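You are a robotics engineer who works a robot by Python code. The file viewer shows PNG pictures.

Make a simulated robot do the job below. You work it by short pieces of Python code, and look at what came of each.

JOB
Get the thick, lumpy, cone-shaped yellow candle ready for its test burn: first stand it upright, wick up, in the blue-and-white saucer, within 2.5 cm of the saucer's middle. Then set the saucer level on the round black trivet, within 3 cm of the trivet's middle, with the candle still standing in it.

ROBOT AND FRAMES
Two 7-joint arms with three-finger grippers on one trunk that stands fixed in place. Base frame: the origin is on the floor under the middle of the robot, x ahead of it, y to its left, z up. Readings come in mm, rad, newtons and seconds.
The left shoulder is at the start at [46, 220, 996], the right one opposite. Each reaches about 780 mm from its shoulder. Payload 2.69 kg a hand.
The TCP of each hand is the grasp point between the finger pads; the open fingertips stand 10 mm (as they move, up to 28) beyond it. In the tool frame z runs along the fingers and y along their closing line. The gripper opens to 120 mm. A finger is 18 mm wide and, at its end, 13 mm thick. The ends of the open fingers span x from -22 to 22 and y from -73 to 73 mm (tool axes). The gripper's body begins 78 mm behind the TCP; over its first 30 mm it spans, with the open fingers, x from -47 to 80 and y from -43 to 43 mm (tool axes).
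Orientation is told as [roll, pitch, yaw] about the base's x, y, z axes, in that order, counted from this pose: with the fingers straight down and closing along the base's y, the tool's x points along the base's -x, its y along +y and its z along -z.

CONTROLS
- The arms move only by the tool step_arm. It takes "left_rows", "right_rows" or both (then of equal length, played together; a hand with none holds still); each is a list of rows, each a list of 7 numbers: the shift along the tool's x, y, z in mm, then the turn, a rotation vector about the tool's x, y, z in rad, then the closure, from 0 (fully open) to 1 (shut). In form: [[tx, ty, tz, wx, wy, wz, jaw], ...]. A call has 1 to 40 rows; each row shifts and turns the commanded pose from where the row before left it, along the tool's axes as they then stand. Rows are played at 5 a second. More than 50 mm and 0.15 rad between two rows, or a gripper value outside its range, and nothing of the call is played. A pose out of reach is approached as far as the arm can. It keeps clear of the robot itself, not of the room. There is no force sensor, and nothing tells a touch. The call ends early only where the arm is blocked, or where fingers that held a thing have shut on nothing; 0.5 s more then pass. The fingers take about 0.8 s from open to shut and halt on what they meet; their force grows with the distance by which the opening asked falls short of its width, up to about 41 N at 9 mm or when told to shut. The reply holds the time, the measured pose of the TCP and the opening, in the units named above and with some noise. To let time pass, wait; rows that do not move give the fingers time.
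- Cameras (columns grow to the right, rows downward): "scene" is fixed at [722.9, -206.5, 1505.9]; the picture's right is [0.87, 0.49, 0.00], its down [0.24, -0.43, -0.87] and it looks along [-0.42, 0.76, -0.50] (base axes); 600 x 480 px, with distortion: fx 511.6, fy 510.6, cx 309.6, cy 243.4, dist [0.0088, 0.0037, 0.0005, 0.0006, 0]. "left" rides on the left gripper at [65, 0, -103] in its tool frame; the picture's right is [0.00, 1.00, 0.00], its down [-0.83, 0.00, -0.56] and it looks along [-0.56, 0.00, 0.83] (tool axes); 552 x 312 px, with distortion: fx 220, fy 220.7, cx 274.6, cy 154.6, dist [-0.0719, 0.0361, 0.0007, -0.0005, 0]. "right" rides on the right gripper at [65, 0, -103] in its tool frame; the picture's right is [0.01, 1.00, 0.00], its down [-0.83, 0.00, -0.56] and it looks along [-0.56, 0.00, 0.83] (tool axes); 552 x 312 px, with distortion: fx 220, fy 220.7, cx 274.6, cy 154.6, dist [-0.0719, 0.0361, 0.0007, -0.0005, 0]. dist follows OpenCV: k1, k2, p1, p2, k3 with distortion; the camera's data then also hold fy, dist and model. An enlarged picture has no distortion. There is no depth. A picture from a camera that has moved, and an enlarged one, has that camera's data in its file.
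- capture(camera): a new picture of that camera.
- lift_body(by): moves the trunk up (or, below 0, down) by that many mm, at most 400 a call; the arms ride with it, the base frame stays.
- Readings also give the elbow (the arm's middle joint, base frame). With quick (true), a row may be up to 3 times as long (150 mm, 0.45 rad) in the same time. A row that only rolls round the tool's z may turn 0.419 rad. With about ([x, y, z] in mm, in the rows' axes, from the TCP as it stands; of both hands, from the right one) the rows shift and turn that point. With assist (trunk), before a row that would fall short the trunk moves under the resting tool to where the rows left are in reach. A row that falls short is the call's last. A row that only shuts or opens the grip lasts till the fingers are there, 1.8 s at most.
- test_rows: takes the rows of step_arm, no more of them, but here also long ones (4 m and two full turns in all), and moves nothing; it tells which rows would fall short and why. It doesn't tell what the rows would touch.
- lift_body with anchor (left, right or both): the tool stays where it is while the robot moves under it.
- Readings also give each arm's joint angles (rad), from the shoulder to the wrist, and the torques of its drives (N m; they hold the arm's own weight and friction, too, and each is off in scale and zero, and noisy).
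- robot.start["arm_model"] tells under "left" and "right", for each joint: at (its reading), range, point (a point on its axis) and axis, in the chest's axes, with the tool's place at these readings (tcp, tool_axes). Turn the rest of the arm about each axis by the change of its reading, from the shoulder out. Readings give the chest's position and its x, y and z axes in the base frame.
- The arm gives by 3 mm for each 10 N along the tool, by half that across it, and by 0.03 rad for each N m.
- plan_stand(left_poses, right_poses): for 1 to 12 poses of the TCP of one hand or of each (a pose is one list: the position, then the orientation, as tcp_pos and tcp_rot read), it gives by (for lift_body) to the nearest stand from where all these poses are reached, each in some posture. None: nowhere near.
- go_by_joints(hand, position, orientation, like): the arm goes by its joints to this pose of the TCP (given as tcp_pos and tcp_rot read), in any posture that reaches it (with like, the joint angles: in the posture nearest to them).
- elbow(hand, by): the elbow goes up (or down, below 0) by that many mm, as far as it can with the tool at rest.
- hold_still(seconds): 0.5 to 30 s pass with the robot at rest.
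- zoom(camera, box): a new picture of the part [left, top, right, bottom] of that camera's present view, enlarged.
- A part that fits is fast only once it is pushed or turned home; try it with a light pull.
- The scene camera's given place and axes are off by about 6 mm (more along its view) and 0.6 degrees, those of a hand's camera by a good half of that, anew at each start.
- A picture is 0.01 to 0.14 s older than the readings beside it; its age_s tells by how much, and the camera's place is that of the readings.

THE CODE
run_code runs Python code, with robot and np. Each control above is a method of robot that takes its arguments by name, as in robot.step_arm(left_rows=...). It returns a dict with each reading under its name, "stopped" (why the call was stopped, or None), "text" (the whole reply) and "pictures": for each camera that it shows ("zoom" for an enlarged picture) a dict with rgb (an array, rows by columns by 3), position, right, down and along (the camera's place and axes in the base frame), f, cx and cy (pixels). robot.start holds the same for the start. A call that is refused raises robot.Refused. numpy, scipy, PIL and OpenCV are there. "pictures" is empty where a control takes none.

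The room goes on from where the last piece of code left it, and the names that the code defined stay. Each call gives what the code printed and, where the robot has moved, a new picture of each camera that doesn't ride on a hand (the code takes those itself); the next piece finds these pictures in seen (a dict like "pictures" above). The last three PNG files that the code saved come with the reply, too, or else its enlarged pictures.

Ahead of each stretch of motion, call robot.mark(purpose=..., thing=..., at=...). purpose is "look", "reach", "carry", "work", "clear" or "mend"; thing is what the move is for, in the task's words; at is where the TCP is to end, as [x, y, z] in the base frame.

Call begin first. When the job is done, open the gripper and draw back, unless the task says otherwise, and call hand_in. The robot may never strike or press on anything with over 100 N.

Request:
begin()

```text
The code runs in /workdir/runs/start0.
time: 0.0
left_tcp_pos: [363.2, 405.2, 1145.0]
left_tcp_rot: [-0.002, -0.002, 0.001]
left_width: 120.1
left_joint angles: [2.96, -0.087, -1.326, 0.97, 0.663, -1.995, -0.963]
left_joint torques: [10.62, -3.8, -3.7, -4.5, -0.09, 0.01, 0.02]
left_elbow: [214.5, 224.5, 1235.1]
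right_tcp_pos: [278.9, 39.8, 1106.0]
right_tcp_rot: [0.002, -0.002, 0.001]
right_width: 119.9
right_joint angles: [2.96, 0.049, 1.545, 1.297, -0.618, -1.822, 1.365]
right_joint torques: [6.14, 4.89, 2.36, -3.03, 0.02, 0.08, 0.0]
right_elbow: [211.9, -205.6, 1237.4]
trunk travel left (down, up): [-365.0, 73.0]
chest position: [27.9, 0.5, 1004.1]
chest axes: [[0.916, 0.0004, -0.4012], [-0.0004, 1.0, 0.0], [0.4012, 0.0002, 0.916]]
at 0 s; pictures: scene
```

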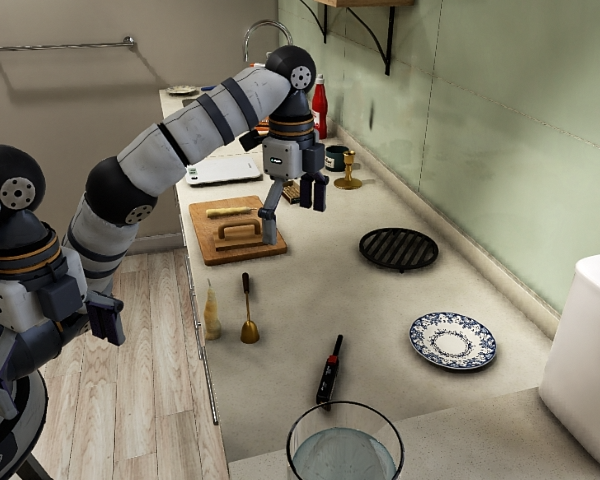

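```python
from PIL import Image
print(robot.start.keys())
print(robot.start['arm_model'])
def sv(p,name,scale=1):
    im=Image.fromarray(p['rgb'])
    if scale!=1: im=im.resize((im.width*scale,im.height*scale),Image.LANCZOS)
    im.save(name)
r=robot.zoom(camera='scene',box=[170,250,290,370]); 
print({k:v for k,v in r['pictures']['zoom'].items() if k!='rgb'}); z1=r['pictures']['zoom']; sv(z1,'a.png')
r=robot.capture(camera='left'); pl=r['pictures']['left']; sv(pl,'b.png',2)
print({k:v for k,v in pl.items() if k!='rgb'})
r=robot.capture(camera='right'); pr=r['pictures']['right']; sv(pr,'c.png',2)
print({k:v for k,v in pr.items() if k!='rgb'})
print({k:v for k,v in robot.start['pictures']['scene'].items() if k!='rgb'})
```

```text
dict_keys(['stopped', 'text', 'time', 'left_tcp_pos', 'left_tcp_rot', 'left_width', 'left_joint angles', 'left_joint torques', 'left_elbow', 'right_tcp_pos', 'right_tcp_rot', 'right_width', 'right_joint angles', 'right_joint torques', 'right_elbow', 'trunk travel left (down, up)', 'chest position', 'chest axes', 'pictures', 'arm_model'])
{'left': {'at': [2.96008, -0.08657, -1.32662, 0.96953, 0.6634, -1.99561, -0.9636], 'range': [[-1.15192, 2.96706], [-0.40143, 2.56563], [-2.56563, 2.56563], [0.03491, 2.51327], [-2.86234, 2.86234], [-2.00713, 2.00713], [-3.00197, 3.00197]], 'point': [[20.0, 154.2, 0.0], [20.0, 220.2, 0.0], [35.7, 212.7, 85.6], [79.6, 222.4, 286.4], [106.4, 269.3, 359.1], [163.1, 406.0, 466.3], [185.2, 406.0, 415.9]], 'axis': [[0.0, -1.0, 0.0], [-0.9836, 0.0, 0.1806], [-0.1799, 0.0865, -0.9799], [-0.9506, 0.2408, 0.1958], [-0.3103, -0.7483, -0.5864], [0.7523, -0.5704, 0.3298], [-0.4017, -0.0003, 0.9158]], 'slides': [False, False, False, False, False, False, False], 'tcp': [251.7, 406.1, 264.5], 'tool_axes': [[-0.9158, -0.0003, -0.4017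], [-0.0004, 1.0, 0.0002], [0.4017, 0.0003, -0.9158]]}, 'right': {'at': [2.96008, 0.04922, 1.54462, 1.29765, -0.61854, -1.8216, 1.36397], 'range': [[-1.15192, 2.96706], [-0.40143, 2.56563], [-2.56563, 2.56563], [0.03491, 2.51327], [-2.86234, 2.86234], [-2.00713, 2.00713], [-3.00197, 3.00197]], 'point': [[20.0, -154.2, 0.0], [20.0, -220.2, 0.0], [35.8, -224.5, 85.8], [73.5, -206.3, 287.3], [85.2, -133.7, 340.2], [100.2, 39.6, 396.3], [122.3, 39.6, 346.0]], 'axis': [[0.0, -1.0, 0.0], [0.9836, 0.0, -0.1806], [0.1804, -0.0493, 0.9824], [-0.983, 0.0262, 0.1818], [0.082, 0.9481, 0.3071], [0.8962, -0.205, 0.3935], [0.4021, 0.0001, -0.9156]], 'slides': [False, False, False, False, False, False, False], 'tcp': [188.8, 39.6, 194.5], 'tool_axes': [[-0.9156, -0.0003, -0.4021], [-0.0003, 1.0, 0.0], [0.4021, 0.0001, -0.9156]]}}
{'position': array([ 722.9, -206.5, 1505.9]), 'right': array([0.8743, 0.4854, 0.    ]), 'down': array([ 0.2405, -0.4332, -0.8686]), 'along': array([-0.4216,  0.7595, -0.4955]), 'f': 2038.8, 'cx': 617.1, 'cy': -26.4, 'age_s': 0.053}
{'position': array([ 299.5,  406.1, 1248.8]), 'right': array([ 0.0026,  1.    , -0.    ]), 'down': array([ 0.8313, -0.0022,  0.5558]), 'along': array([ 0.5558, -0.0014, -0.8313]), 'f': 220.0, 'cx': 274.6, 'cy': 154.6, 'fy': 220.7, 'dist': array([-0.0719,  0.0361,  0.0007, -0.0005,  0.    ]), 'model': 'radial', 'age_s': 0.023}
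{'position': array([ 214.3,   38.9, 1209.9]), 'right': array([-0.0064,  1.    , -0.0011]), 'down': array([0.8306, 0.0059, 0.557 ]), 'along': array([ 0.557 ,  0.0027, -0.8306]), 'f': 220.0, 'cx': 274.6, 'cy': 154.6, 'fy': 220.7, 'dist': array([-0.0719,  0.0361,  0.0007, -0.0005,  0.    ]), 'model': 'radial', 'age_s': 0.018}
{'position': array([ 722.9, -206.5, 1505.9]), 'right': array([0.8743, 0.4854, 0.    ]), 'down': array([ 0.2405, -0.4332, -0.8686]), 'along': array([-0.4216,  0.7595, -0.4955]), 'f': 511.6, 'cx': 309.6, 'cy': 243.4, 'fy': 510.6, 'dist': array([0.0088, 0.0037, 0.0005, 0.0006, 0.    ]), 'model': 'radial', 'age_s': 0.053}
at 0 s; pictures: a.png, b.png, c.png
```

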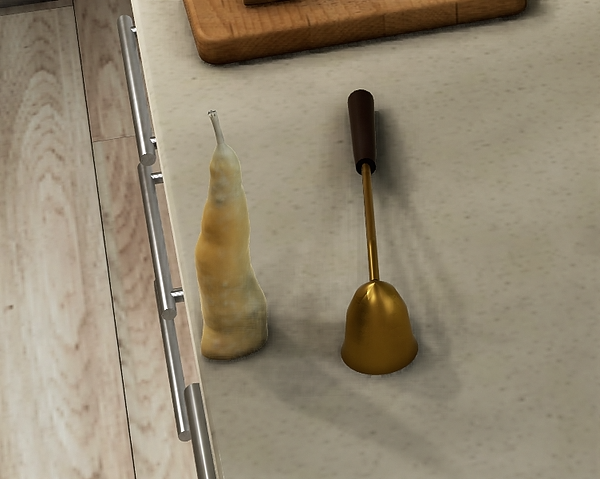

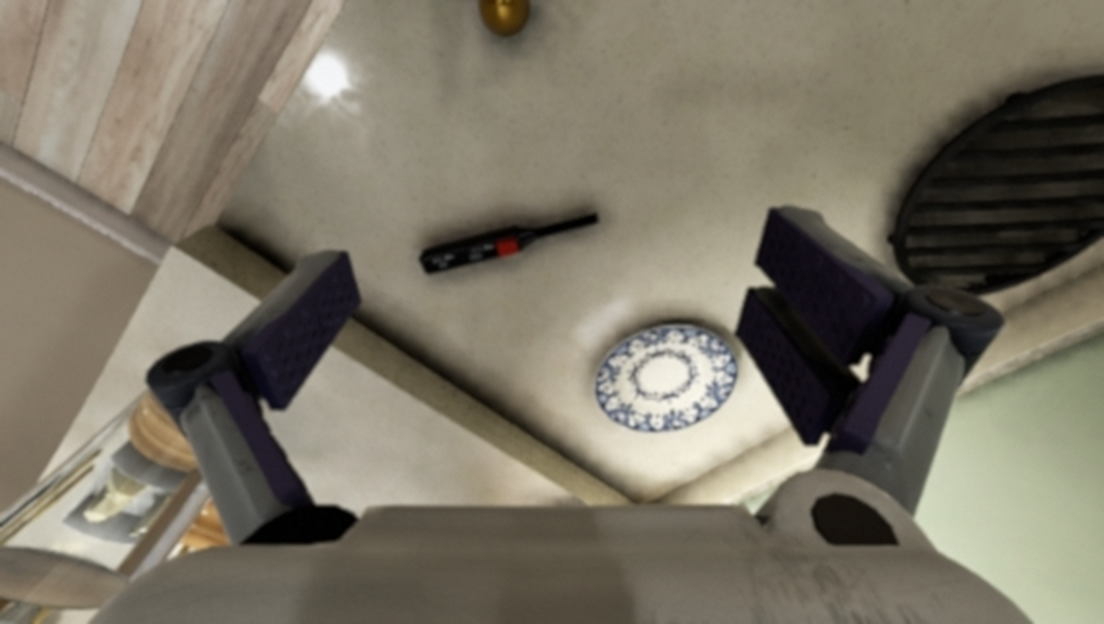

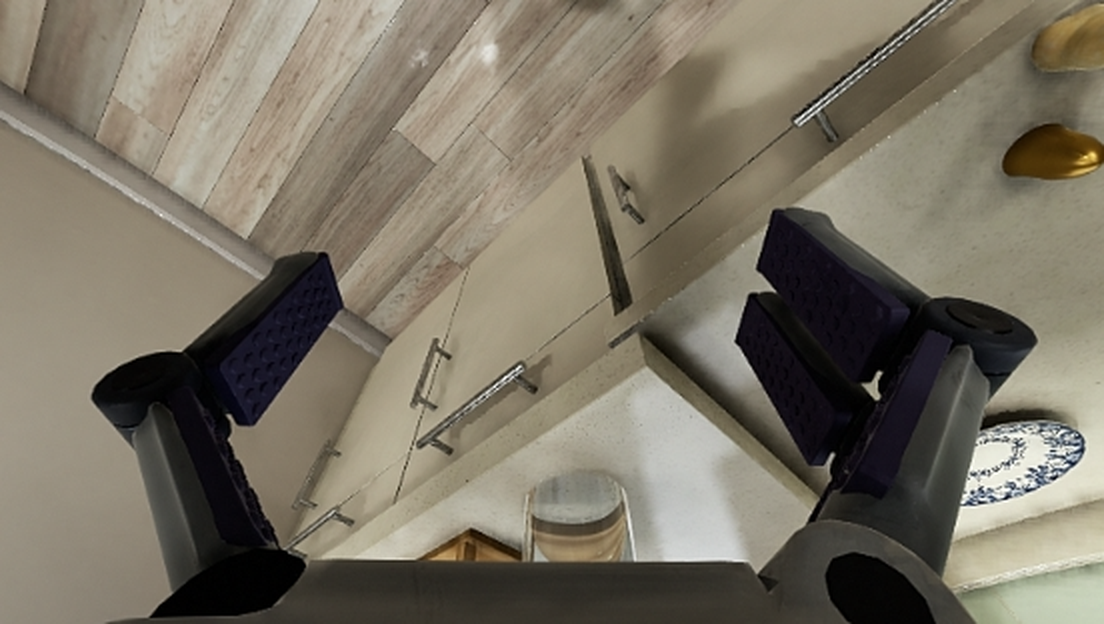

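```python
r=robot.zoom(camera='scene',box=[175,270,255,350]); z2=r['pictures']['zoom']; sv(z2,'a.png',2)
r=robot.zoom(camera='right',box=[452,0,552,100]); z3=r['pictures']['zoom']; sv(z3,'b.png',2)
print({k:v for k,v in z3.items() if k!='rgb'}, z3['rgb'].shape)
r=robot.zoom(camera='scene',box=[160,130,400,320]); z4=r['pictures']['zoom']; sv(z4,'c.png',2)
```

```text
{'position': array([ 214.3,   38.9, 1209.9]), 'right': array([-0.0064,  1.    , -0.0011]), 'down': array([0.8306, 0.0059, 0.557 ]), 'along': array([ 0.557 ,  0.0027, -0.8306]), 'f': 663.0, 'cx': -315.0, 'cy': 482.3, 'age_s': 0.018} (315, 552, 3)
at 0 s; pictures: a.png, b.png, c.png
```

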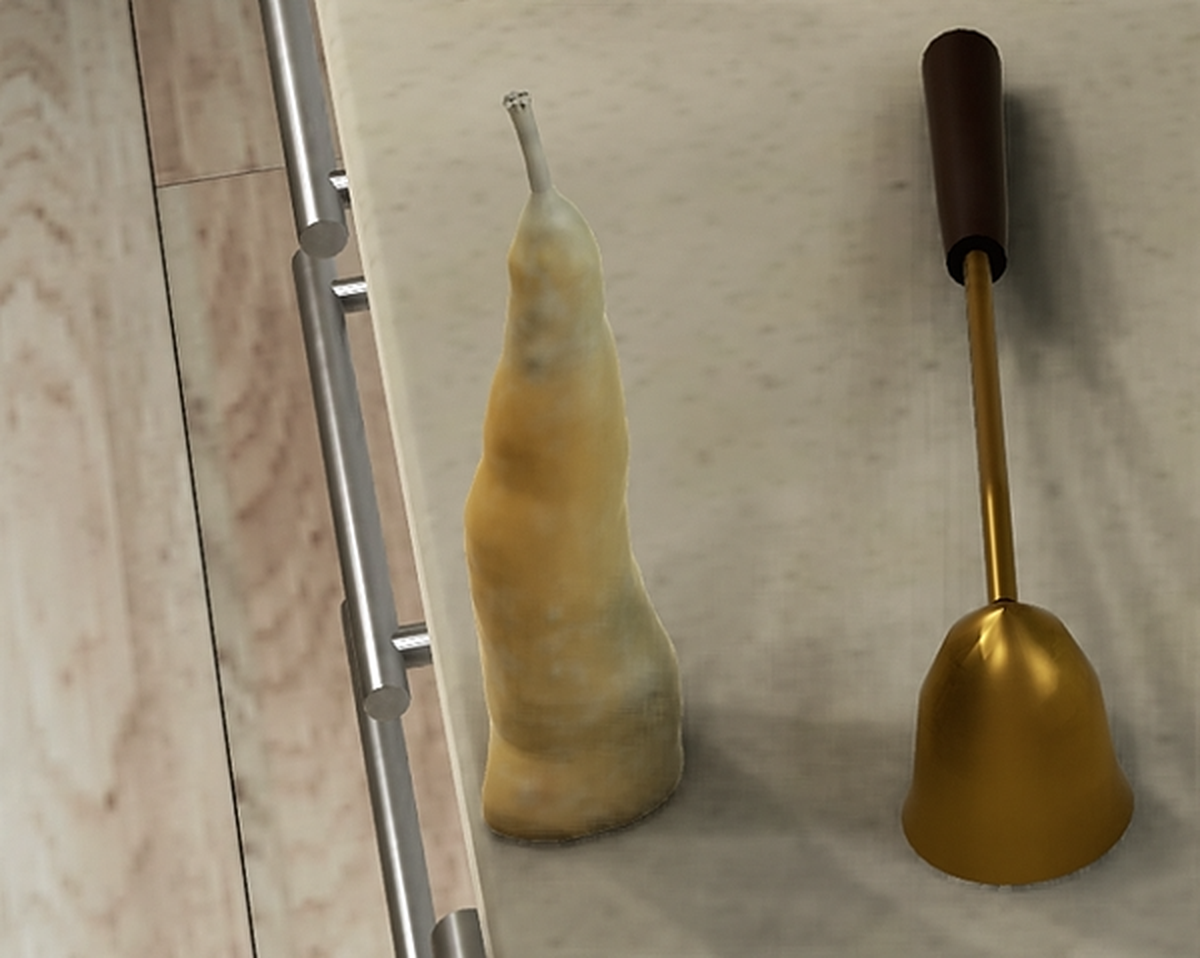

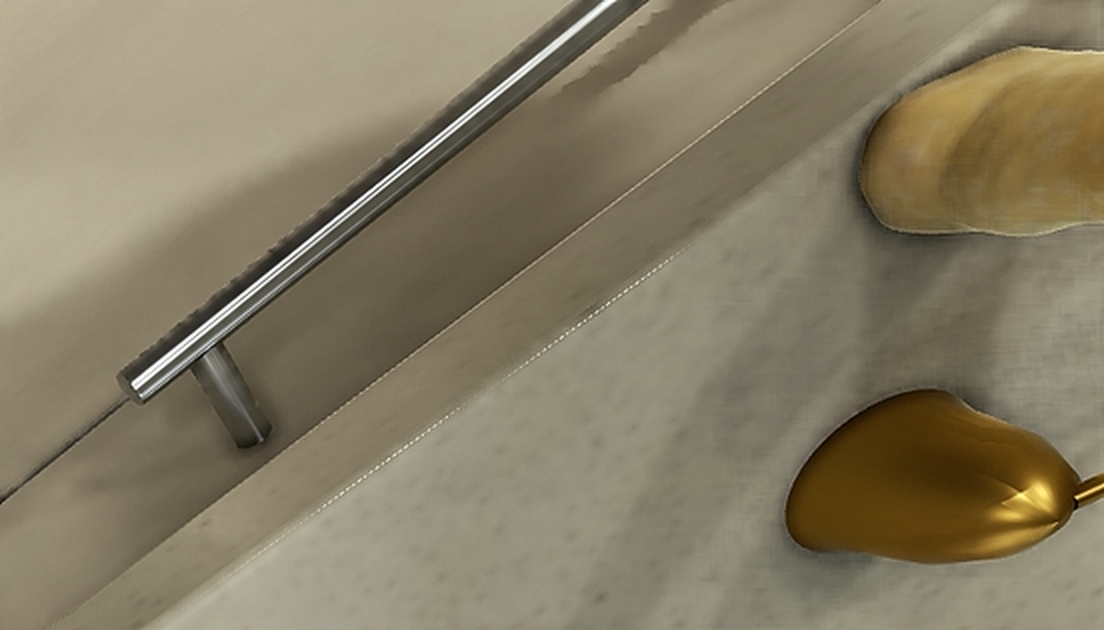

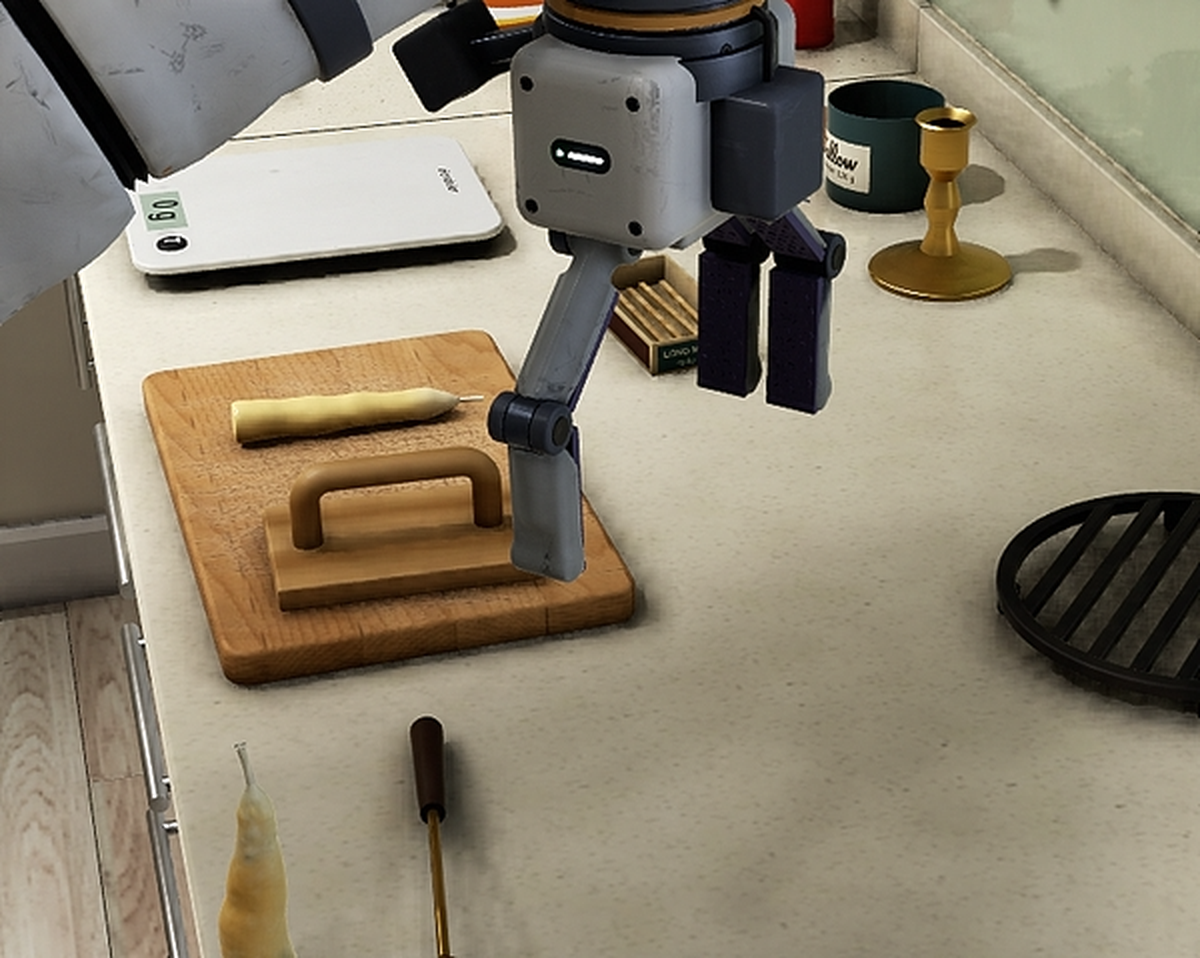

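```python
import cv2
from scipy.spatial.transform import Rotation as Rot
from scipy.optimize import least_squares
np.set_printoptions(precision=3,suppress=True,linewidth=150)
def ray(p,u,v):
    fy=p.get('fy',p['f'])
    if 'dist' in p:
        K=np.array([[p['f'],0,p['cx']],[0,fy,p['cy']],[0,0,1.]])
        x,y=cv2.undistortPointsIter(np.array([[[u,v]]],float),K,np.array(p['dist'],float),None,None,(3,100,1e-9))[0,0]
    else:
        x,y=(u-p['cx'])/p['f'],(v-p['cy'])/fy
    d=x*np.array(p['right'])+y*np.array(p['down'])+np.array(p['along'])
    return np.array(p['position'],float),d/np.linalg.norm(d)
def proj(p,X):
    X=np.atleast_2d(np.array(X,float))-p['position']
    c=np.c_[X@p['right'],X@p['down'],X@p['along']]
    fy=p.get('fy',p['f'])
    K=np.array([[p['f'],0,p['cx']],[0,fy,p['cy']],[0,0,1.]])
    return cv2.projectPoints(c,np.zeros(3),np.zeros(3),K,np.array(p.get('dist',np.zeros(5)),float))[0][:,0]
def onz(p,u,v,z):
    o,d=ray(p,u,v); return o+d*(z-o[2])/d[2]
def tri(*rs):
    A=np.zeros((3,3));b=np.zeros(3)
    for o,d in rs:
        M=np.eye(3)-np.outer(d,d);A+=M;b+=M@o
    X=np.linalg.solve(A,b)
    return X,[round(float(np.linalg.norm(np.cross(X-o,d))),1) for o,d in rs]
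ps=robot.start['pictures']['scene']
print('saucer',tri(ray(ps,452,343),ray(pl,331.5,188)))
print('lighter tip',tri(ray(ps,340,336),ray(pl,298,108.5)))
print('bell top',tri(ray(z2,501,300),ray(z3,538,249)))
r=robot.zoom(camera='scene',box=[400,295,505,385]); zs=r['pictures']['zoom']; sv(zs,'a.png',2)
r=robot.zoom(camera='left',box=[285,155,385,220]); zl=r['pictures']['zoom']; sv(zl,'b.png',2)
r=robot.zoom(camera='scene',box=[348,210,450,290]); zt=r['pictures']['zoom']; sv(zt,'c.png',2)
```

```text
saucer (array([605.725, 521.087, 911.451]), [2.2, 2.2])
lighter tip (array([430.129, 440.345, 915.099]), [4.5, 4.5])
bell top (array([280.791, 369.376, 942.981]), [2.4, 2.4])
at 0 s; pictures: a.png, b.png, c.png
```

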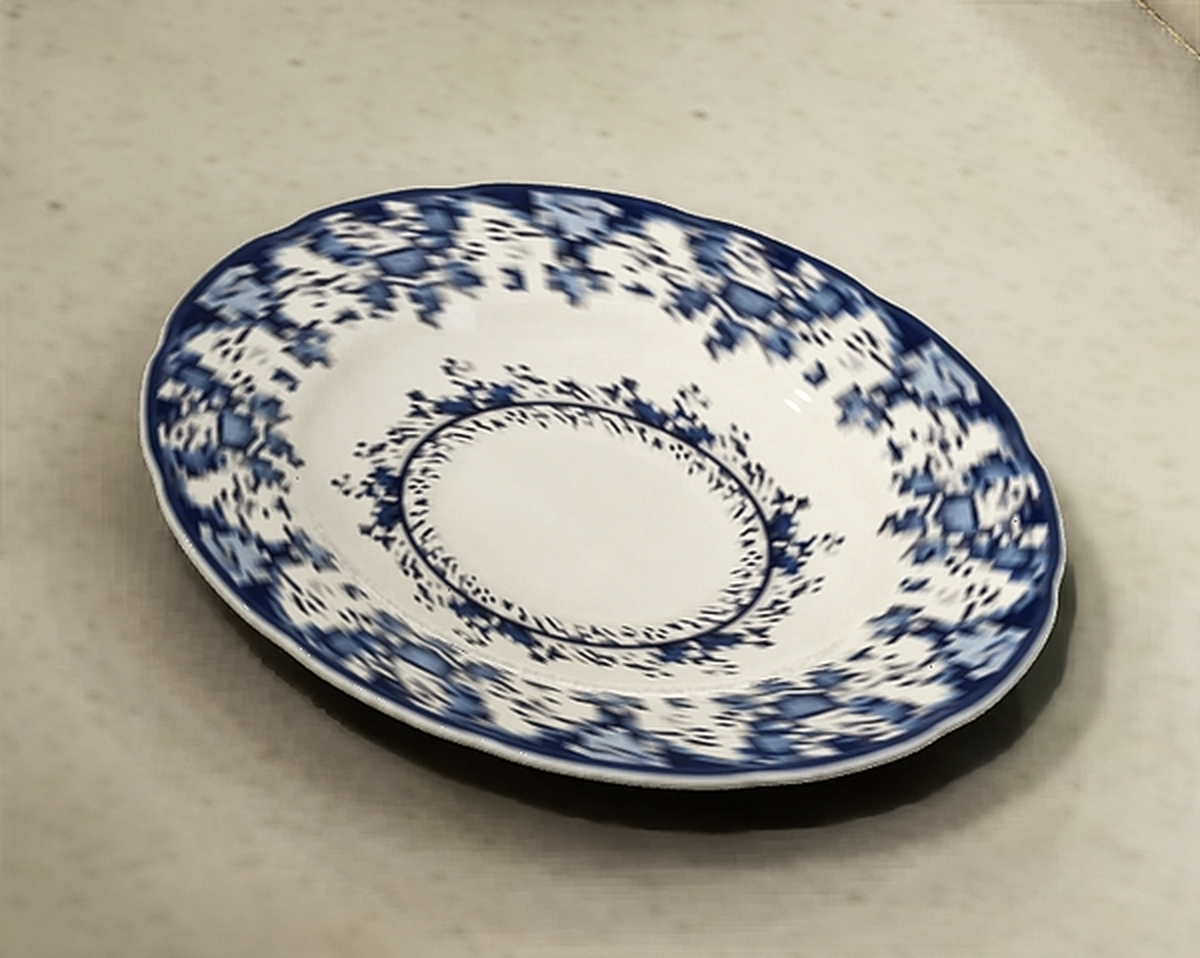

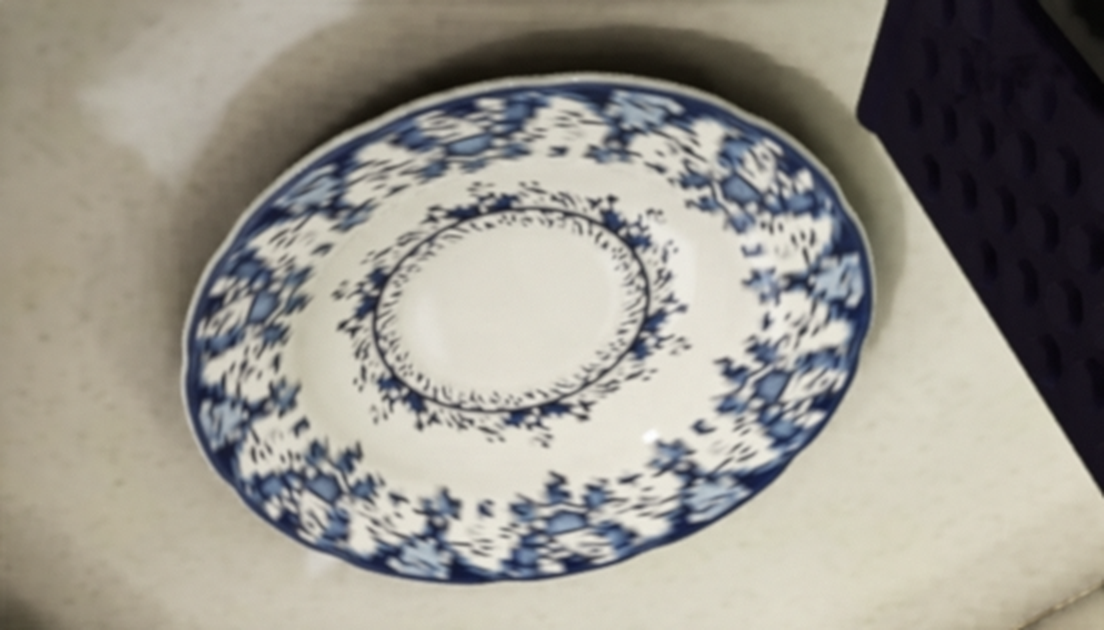

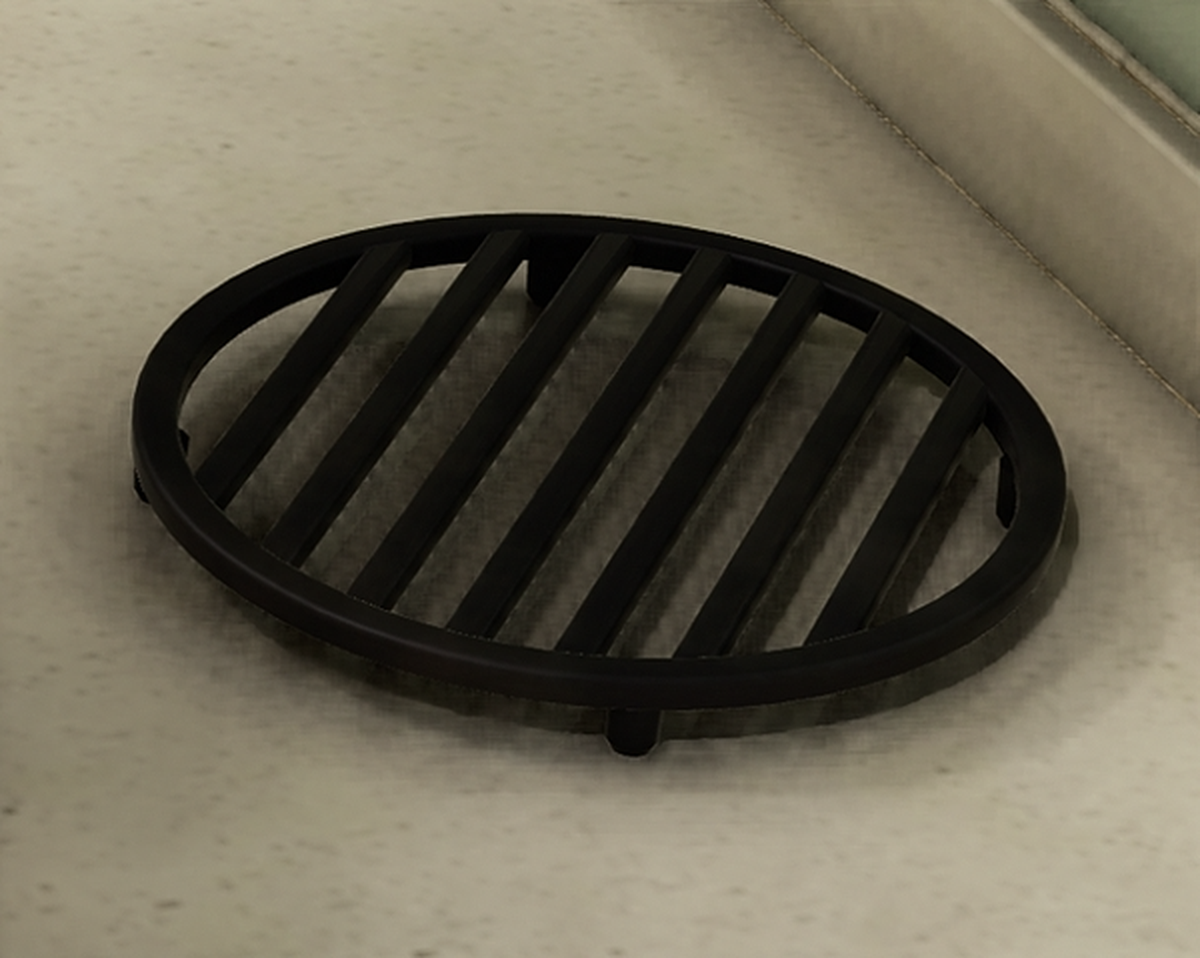

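```python
def fitcirc(obs,x0):
    def res(x):
        out=[]
        for p,pts in obs:
            for u,v in pts:
                P=onz(p,u,v,x[2]); out.append(np.hypot(P[0]-x[0],P[1]-x[1])-x[3])
        return out
    s=least_squares(res,x0); return s.x,np.std(s.fun)
h=lambda L:[(u/2-0.25,v/2-0.25) for u,v in L]
rim_s=h([(140,420),(175,305),(290,225),(420,186),(530,182),(700,215),(870,290),(1000,395),(1066,540),(1040,650),(930,745),(700,785),(500,755),(310,665),(190,550)])
rim_l=h([(181,380),(215,255),(330,142),(450,88),(580,73),(720,96),(830,175),(875,285),(810,440),(670,540),(480,585),(330,555),(225,480)])
ring_s=h([(401,495),(440,425),(545,402),(660,428),(745,490),(772,555),(735,622),(630,648),(510,622),(430,560)])
ring_l=h([(375,325),(410,255),(530,208),(620,238),(649,290),(610,365),(490,411),(400,380)])
print('rim',fitcirc([(zs,rim_s),(zl,rim_l)],[605,520,925,75]))
print('ring',fitcirc([(zs,ring_s),(zl,ring_l)],[605,520,915,30]))
for u,v in h([(235,430),(402,262),(748,300),(958,515),(805,705),(422,660)]): print('s',onz(zs,u,v,920))
for u,v in h([(262,305),(468,145),(737,190),(770,385),(565,522),(325,488)]): print('l',onz(zl,u,v,920))
r=robot.zoom(camera='left',box=[430,25,552,160]); zlt=r['pictures']['zoom']; sv(zlt,'a.png',2)
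r=robot.zoom(camera='left',box=[200,85,310,150]); zll=r['pictures']['zoom']; sv(zll,'b.png',2)
r=robot.zoom(camera='scene',box=[280,325,380,415]); zsl=r['pictures']['zoom']; sv(zsl,'c.png',2)
```

```text
rim (array([606.028, 519.737, 921.99 ,  73.138]), np.float64(2.866745470580282))
ring (array([605.807, 519.75 , 909.498,  29.779]), np.float64(2.89698348309127))
s [549.013 498.706 920.   ]
s [559.755 555.522 920.   ]
s [614.549 574.062 920.   ]
s [658.255 535.19  920.   ]
s [647.433 478.576 920.   ]
s [592.54  459.682 920.   ]
l [597.26  467.179 920.   ]
l [554.939 504.896 920.   ]
l [566.547 560.658 920.   ]
l [620.619 578.707 920.   ]
l [663.324 541.096 920.   ]
l [652.141 485.478 920.   ]
at 0 s; pictures: a.png, b.png, c.png
```

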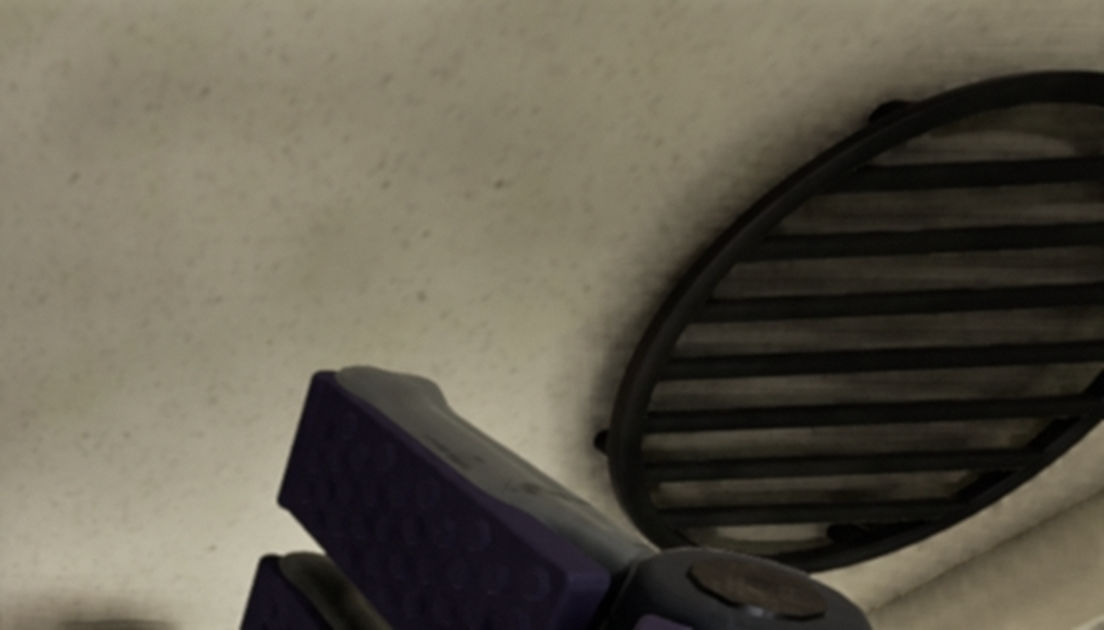

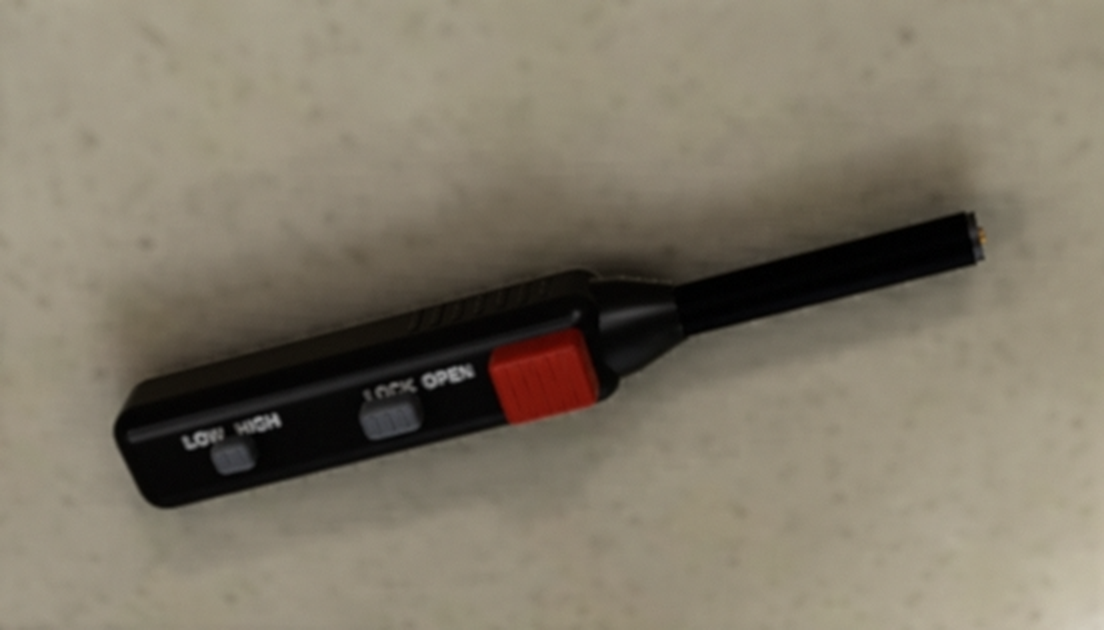

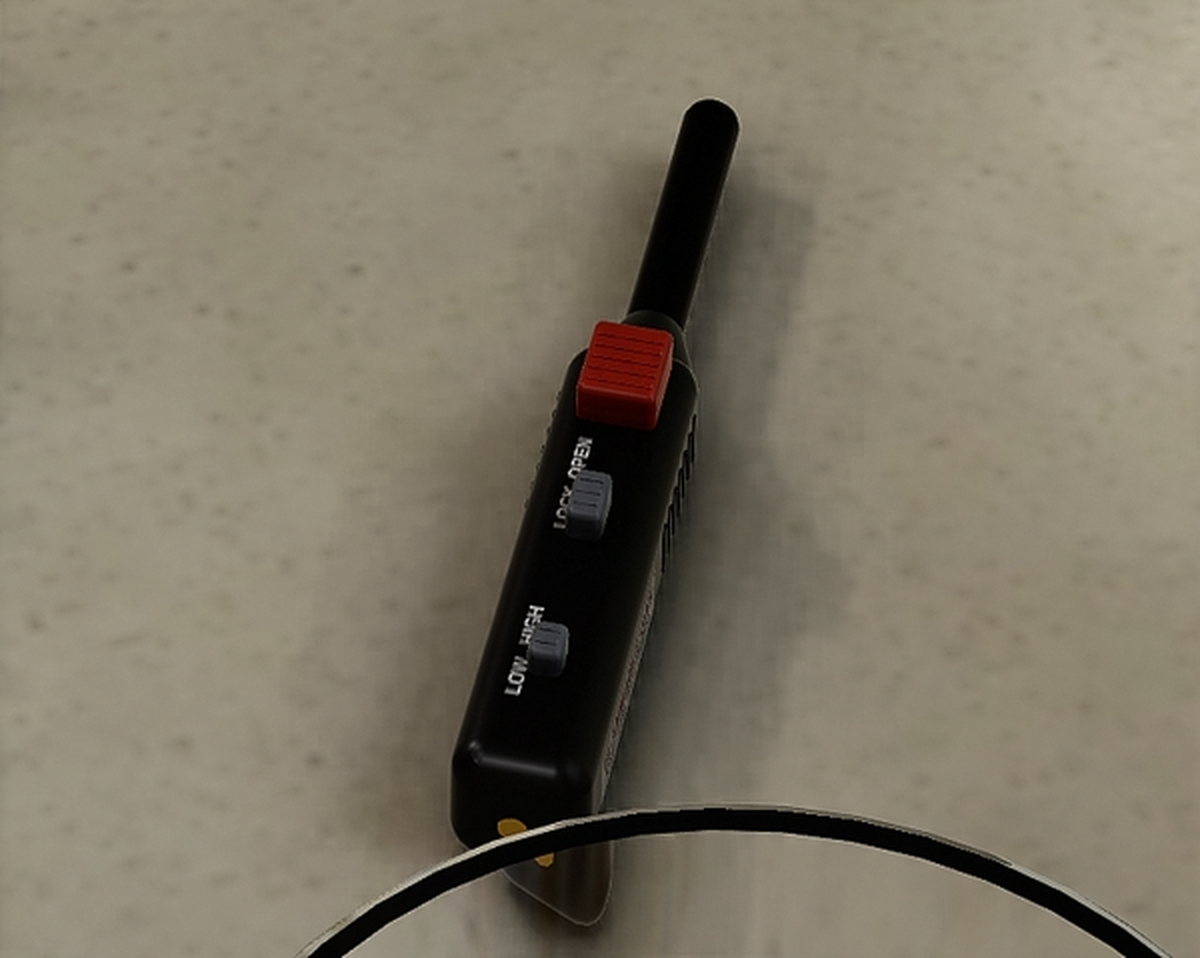

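```python
from scipy.ndimage import map_coordinates, gaussian_filter
def gray(p,s=0):
    g=p['rgb'].astype(float).mean(2)
    return gaussian_filter(g,s) if s else g
def projf(p,X):
    if 'dist' in p: return proj(p,X)
    X=X-p['position']; z=X@p['along']
    return np.c_[X@p['right']/z*p['f']+p['cx'],X@p['down']/z*p['f']+p['cy']]
def samp(g,p,X):
    uv=projf(p,X); return map_coordinates(g,[uv[:,1],uv[:,0]],order=1,mode='nearest')
def ortho(p,x0,x1,y0,y1,z,res=1.0):
    xs=np.arange(x0,x1,res); ys=np.arange(y1,y0,-res)
    XX,YY=np.meshgrid(xs,ys); X=np.c_[XX.ravel(),YY.ravel(),np.full(XX.size,z)]
    uv=projf(p,X).astype(np.float32)
    uv[(X-p['position'])@p['along']<10]=-10
    return cv2.remap(p['rgb'],uv[:,0].reshape(XX.shape),uv[:,1].reshape(XX.shape),cv2.INTER_LINEAR)
o=ortho(ps,0,900,100,1000,904)
o=np.ascontiguousarray(o)
for k in range(0,900,100):
    cv2.line(o,(k,0),(k,899),(255,0,0),1); cv2.line(o,(0,k),(899,k),(255,0,0),1)
    cv2.putText(o,str(k),(k+2,890),0,0.5,(255,255,0)); cv2.putText(o,str(1000-k),(2,k+14),0,0.5,(255,255,0))
Image.fromarray(o).save('a.png')
# counter speckles and lighter points
print('red',tri(ray(zsl,*h([(626,358)])[0]),ray(zll,*h([(545,380)])[0])))
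print('low',tri(ray(zsl,*h([(547,640)])[0]),ray(zll,*h([(232,458)])[0])))
print('foot',tri(ray(zt,*h([(632,745)])[0]),ray(zlt,*h([(603,440)])[0])))
for uv in h([(353,268),(128,267)]): print(onz(zsl,*uv,904))
for uv in h([(907,35),(145,243)]): print(onz(zll,*uv,904))
for uv in h([(484,815),(545,842),(620,828),(684,770)]): print('cb',onz(z2,*uv,904))
for uv in h([(900,95),(860,170),(885,228),(940,235)]): print('cb r',onz(z3,*uv,904))
r=robot.zoom(camera='scene',box=[240,150,340,250]); zg=r['pictures']['zoom']; sv(zg,'b.png',2)
r=robot.zoom(camera='right',box=[470,195,552,265]); zrs=r['pictures']['zoom']; sv(zrs,'c.png',2)
```

```text
red (array([450.833, 369.553, 927.606]), [4.7, 4.7])
low (array([466.656, 314.036, 924.603]), [5.1, 5.1])
foot (array([450.105, 694.076, 912.117]), [3.1, 3.1])
[388.258 385.957 904.   ]
[355.995 368.321 904.   ]
[404.202 432.689 904.   ]
[439.951 301.943 904.   ]
cb [213.646 325.603 904.   ]
cb [225.525 325.182 904.   ]
cb [233.325 333.141 904.   ]
cb [233.481 348.492 904.   ]
cb r [215.473 333.287 904.   ]
cb r [227.882 333.423 904.   ]
cb r [237.876 344.825 904.   ]
cb r [239.042 356.755 904.   ]
at 0 s; pictures: a.png, b.png, c.png
```

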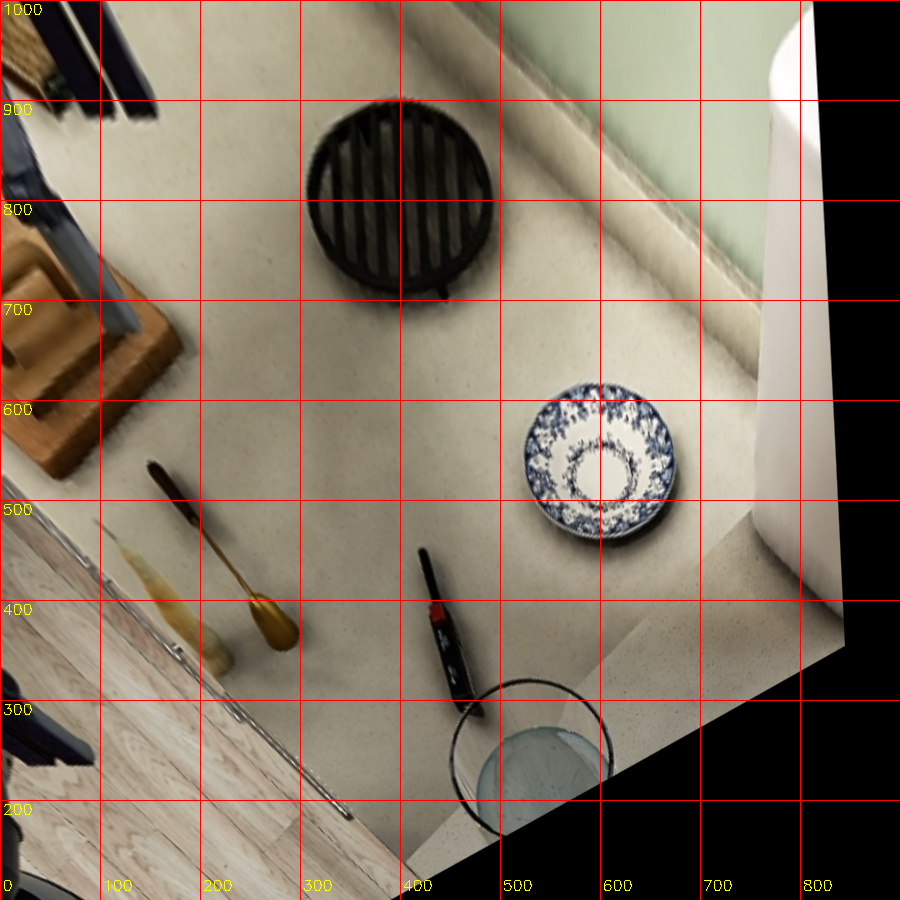

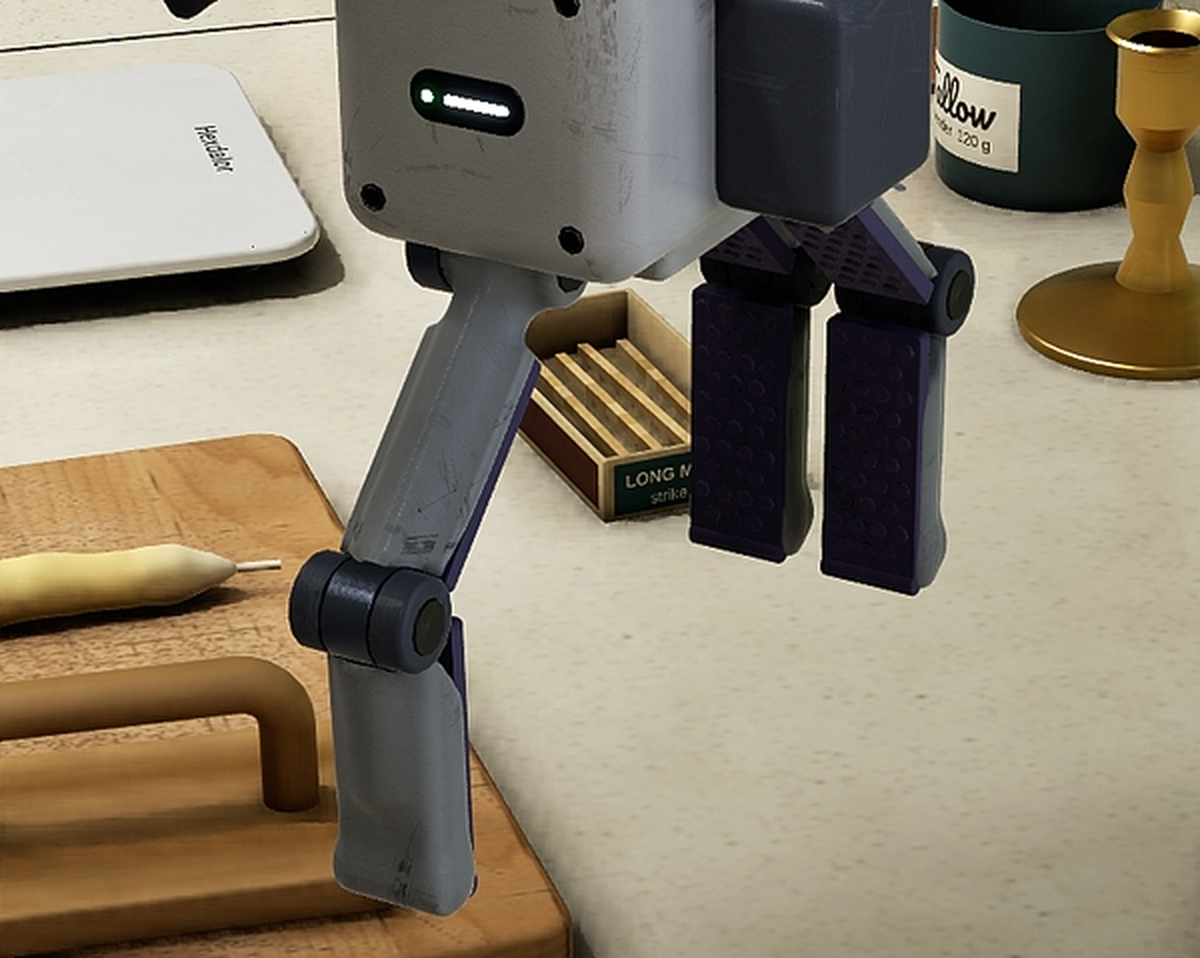

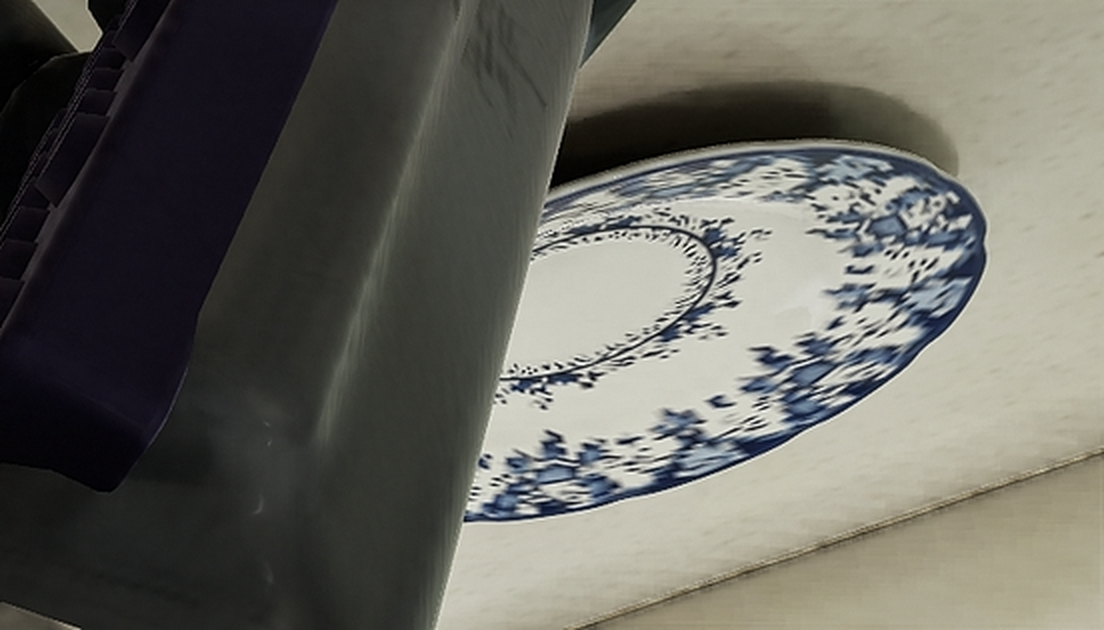

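```python
gs=gray(zs,1.0); gl=gray(zl,0.3)
rk=np.array([0,25,30,35,40,45,50,55,60,65,70,74.])
rr,th=np.meshgrid(np.arange(24,71.5,0.4),np.linspace(0,2*np.pi,900,endpoint=False))
rr=rr.ravel();th=th.ravel()
def nrm(a): return (a-a.mean())/a.std()
def surf(c,zk): return np.c_[c[0]+rr*np.cos(th),c[1]+rr*np.sin(th),np.interp(rr,rk,zk)]
x=np.r_[5.4,6.2,0,0,np.interp(rk[1:-1],[0,30,45,74],[909.5,909.5,912,923])]
for s in [4,2,1,0.5]:
    a=gaussian_filter(gs,s*1.3); b=gaussian_filter(gl,s)
    def res(x):
        zk=np.r_[x[4],x[4:],x[-1]+1]
        X=surf([608.6,522.8],zk)
        D=X[:,:2]-[608.6,522.8]
        Xs=X.copy(); Xs[:,:2]+= -x[:2]+x[2]*D*0.01+x[3]*0.01*np.c_[-D[:,1],D[:,0]]
        return np.r_[nrm(samp(a,zs,Xs))-nrm(samp(b,zl,X)),100*(x[5]-909.5),0.5*np.diff(x[4:],2)]
    so=least_squares(res,x,diff_step=None,x_scale=1.0,jac='3-point'); x=so.x; print(s,so.cost,x)
r=robot.zoom(camera='left',box=[355,90,455,180]); zf2=r['pictures']['zoom']
r=robot.zoom(camera='left',box=[110,110,210,200]); zf1=r['pictures']['zoom']
def svb(p,name,scale=2,gam=0.6):
    a=(255*(p['rgb']/255.)**gam).astype(np.uint8); sv({'rgb':a},name,scale)
svb(zf2,'a.png');svb(zf1,'b.png')
print(proj(zg,[[341.2,465.2,1135],[359.2,465.2,1135],[367.2,465.2,1135],[385.2,465.2,1135]])*2)
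print(proj(zf2,[[341.2,465.2,1135],[359.2,465.2,1135],[367.2,465.2,1135],[385.2,465.2,1135]])*2)
print(proj(zf1,[[354.2,345.2,1135],[372.2,345.2,1135]])*2)
```

```text
4 3597.520826961891 [  5.79    6.201   1.679   0.468 908.841 909.505 910.189 911.63  914.837 916.8   919.554 920.438 921.331 921.997]
2 3442.4441914505205 [  5.634   6.293   1.646   0.41  909.097 909.519 910.255 911.667 914.519 917.597 919.74  920.562 921.495 922.523]
1 3900.0905047651213 [  5.614   6.304   1.605   0.375 909.259 909.539 910.237 911.67  914.476 917.803 919.713 920.586 921.53  922.588]
0.5 4464.010231368644 [  5.615   6.309   1.591   0.361 909.307 909.553 910.227 911.651 914.522 917.854 919.698 920.591 921.535 922.606]
[[743.099 547.779]
 [833.504 569.651]
 [874.206 579.498]
 [966.986 601.944]]
[[392.358  89.268]
 [334.243 292.121]
 [311.239 372.419]
 [264.742 534.723]]
[[623.257 101.529]
 [677.549 282.736]]
at 0 s; pictures: a.png, b.png
```

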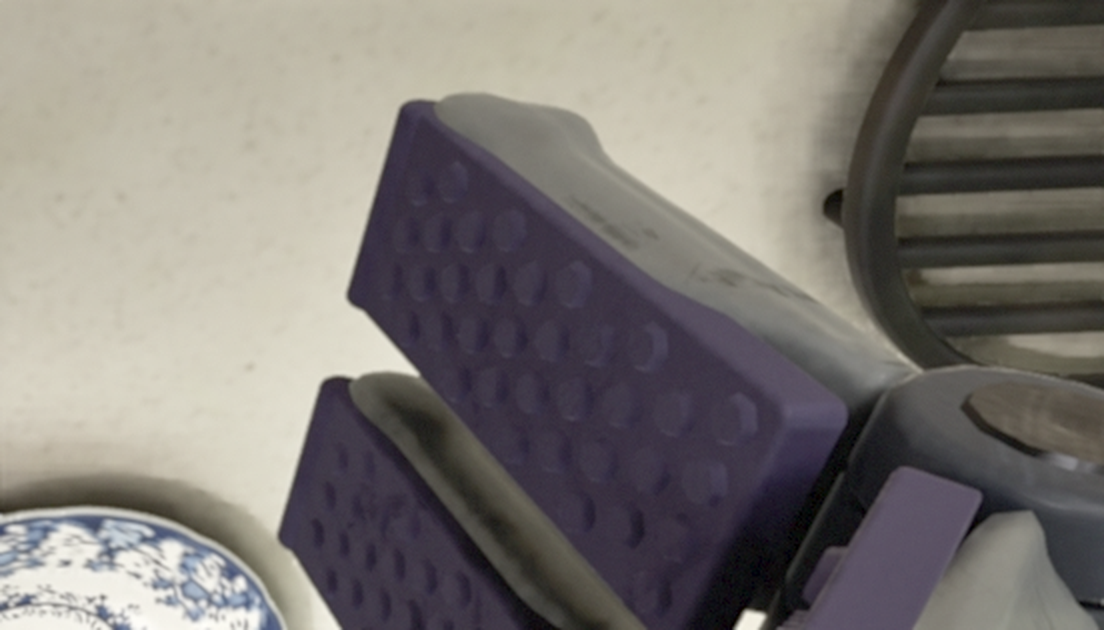

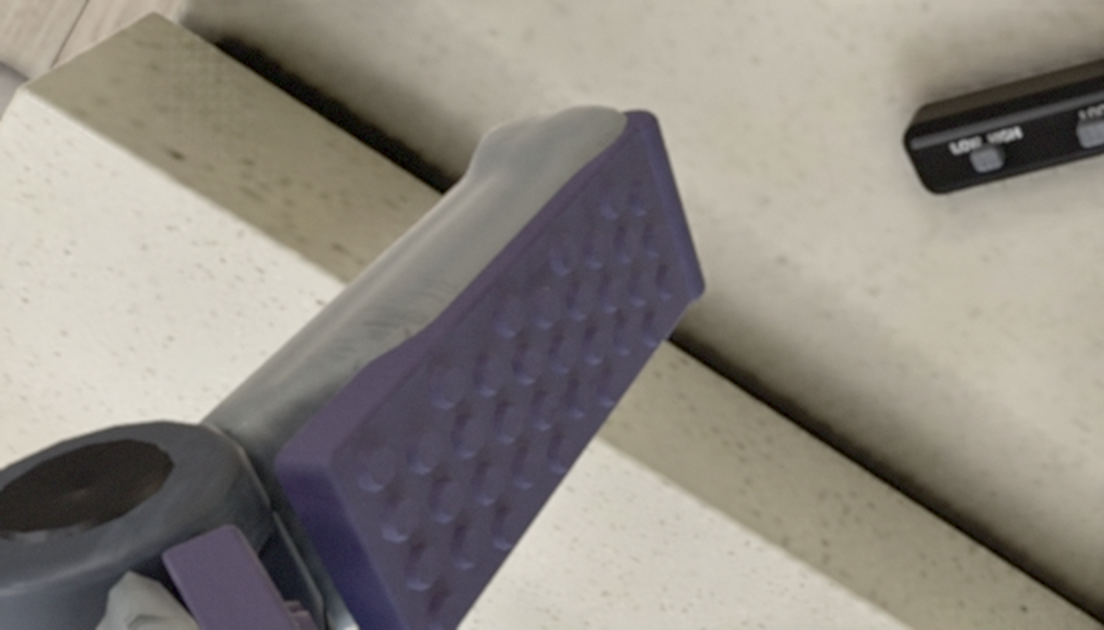

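```python
R0=np.diag([-1.,1,-1])
def R_of(rpy): return Rot.from_euler('xyz',rpy).as_matrix()@R0
def rpy_of(R): return Rot.from_matrix(R@R0.T).as_euler('xyz')
def state(n=8,hand='left',verbose=False):
    P=[];Q=[];C=[];CR=[];W=[];J=[];T=[]
    for i in range(n):
        r=robot.capture(camera=hand); p=r['pictures'][hand]
        P.append(r[hand+'_tcp_pos']);Q.append(R_of(r[hand+'_tcp_rot']));C.append(p['position']);CR.append(np.c_[p['right'],p['down'],p['along']]);W.append(r[hand+'_width']);J.append(r[hand+'_joint angles']);T.append(r[hand+'_joint torques'])
    if verbose: print(np.std(P,0),np.std(C,0),np.std(CR,0),r['time'])
    return dict(p=np.mean(P,0),R=Rot.from_matrix(np.array(Q)).mean().as_matrix(),c=np.mean(C,0),cR=Rot.from_matrix(np.array(CR)).mean().as_matrix(),w=np.mean(W),q=np.mean(J,0),tq=np.mean(T,0),pic=p,r=r)
r=robot.capture(camera='left'); print(r.keys()); print(r['text'])
try:
    S0=state(8,verbose=True); print(S0['p'],S0['c'],S0['R'].T@(S0['c']-S0['p']),S0['R'].T@S0['cR'])
except Exception as e: print('err',e)
# candle outline in the vertical plane through its base (scene camera's own frame)
cb=np.array([219,338,904.]); v=cb-ps['position']; v[2]=0; v/=np.linalg.norm(v); w=np.array([v[1],-v[0],0])
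for uv in h([(515,92),(540,190),(510,255),(503,355),(483,455),(465,520),(478,640),(490,740),(484,815),(600,255),(610,330),(628,440),(630,540),(678,660),(684,770)]):
    o,d=ray(z2,*uv); X=o+d*((cb-o)@v)/(d@v); print(np.round([(X-cb)@w,X[2]-904],1),end=' ')
print(w)
tr_s=h([(133,410),(200,295),(350,232),(530,213),(750,240),(920,305),(1030,390),(1066,480),(1020,575),(880,648),(640,680),(400,632),(230,545)])
for z in (924,928,932):
    Q=np.array([onz(zt,u,v_,z) for u,v_ in tr_s]); s=least_squares(lambda x:np.hypot(Q[:,0]-x[0],Q[:,1]-x[1])-x[2],[410,770,90]); print(z,s.x,s.fun.std())
```

```text
dict_keys(['stopped', 'text', 'taken', 'pictures'])
taken
err 'left_tcp_pos'
[  4.6 123.6] [  6.5 106.6] [ 1.3 96.2] [-1.4 79. ] [-6.  61.9] [-9.7 50.7] [-10.   28.5] [-10.2   9.6] [-12.4  -4.5] [13.9 94.1] [14.1 80.8] [14.9 60.9] [13.6 42.7] [18.7 19.3] [17.8 -1.7] [0.734 0.679 0.   ]
924 [410.093 774.167  88.758] 0.9350752541057612
928 [412.243 767.426  88.148] 0.9286475156344954
932 [414.393 760.685  87.538] 0.9222197771631432
at 0 s; pictures: none, as the robot has not moved
```

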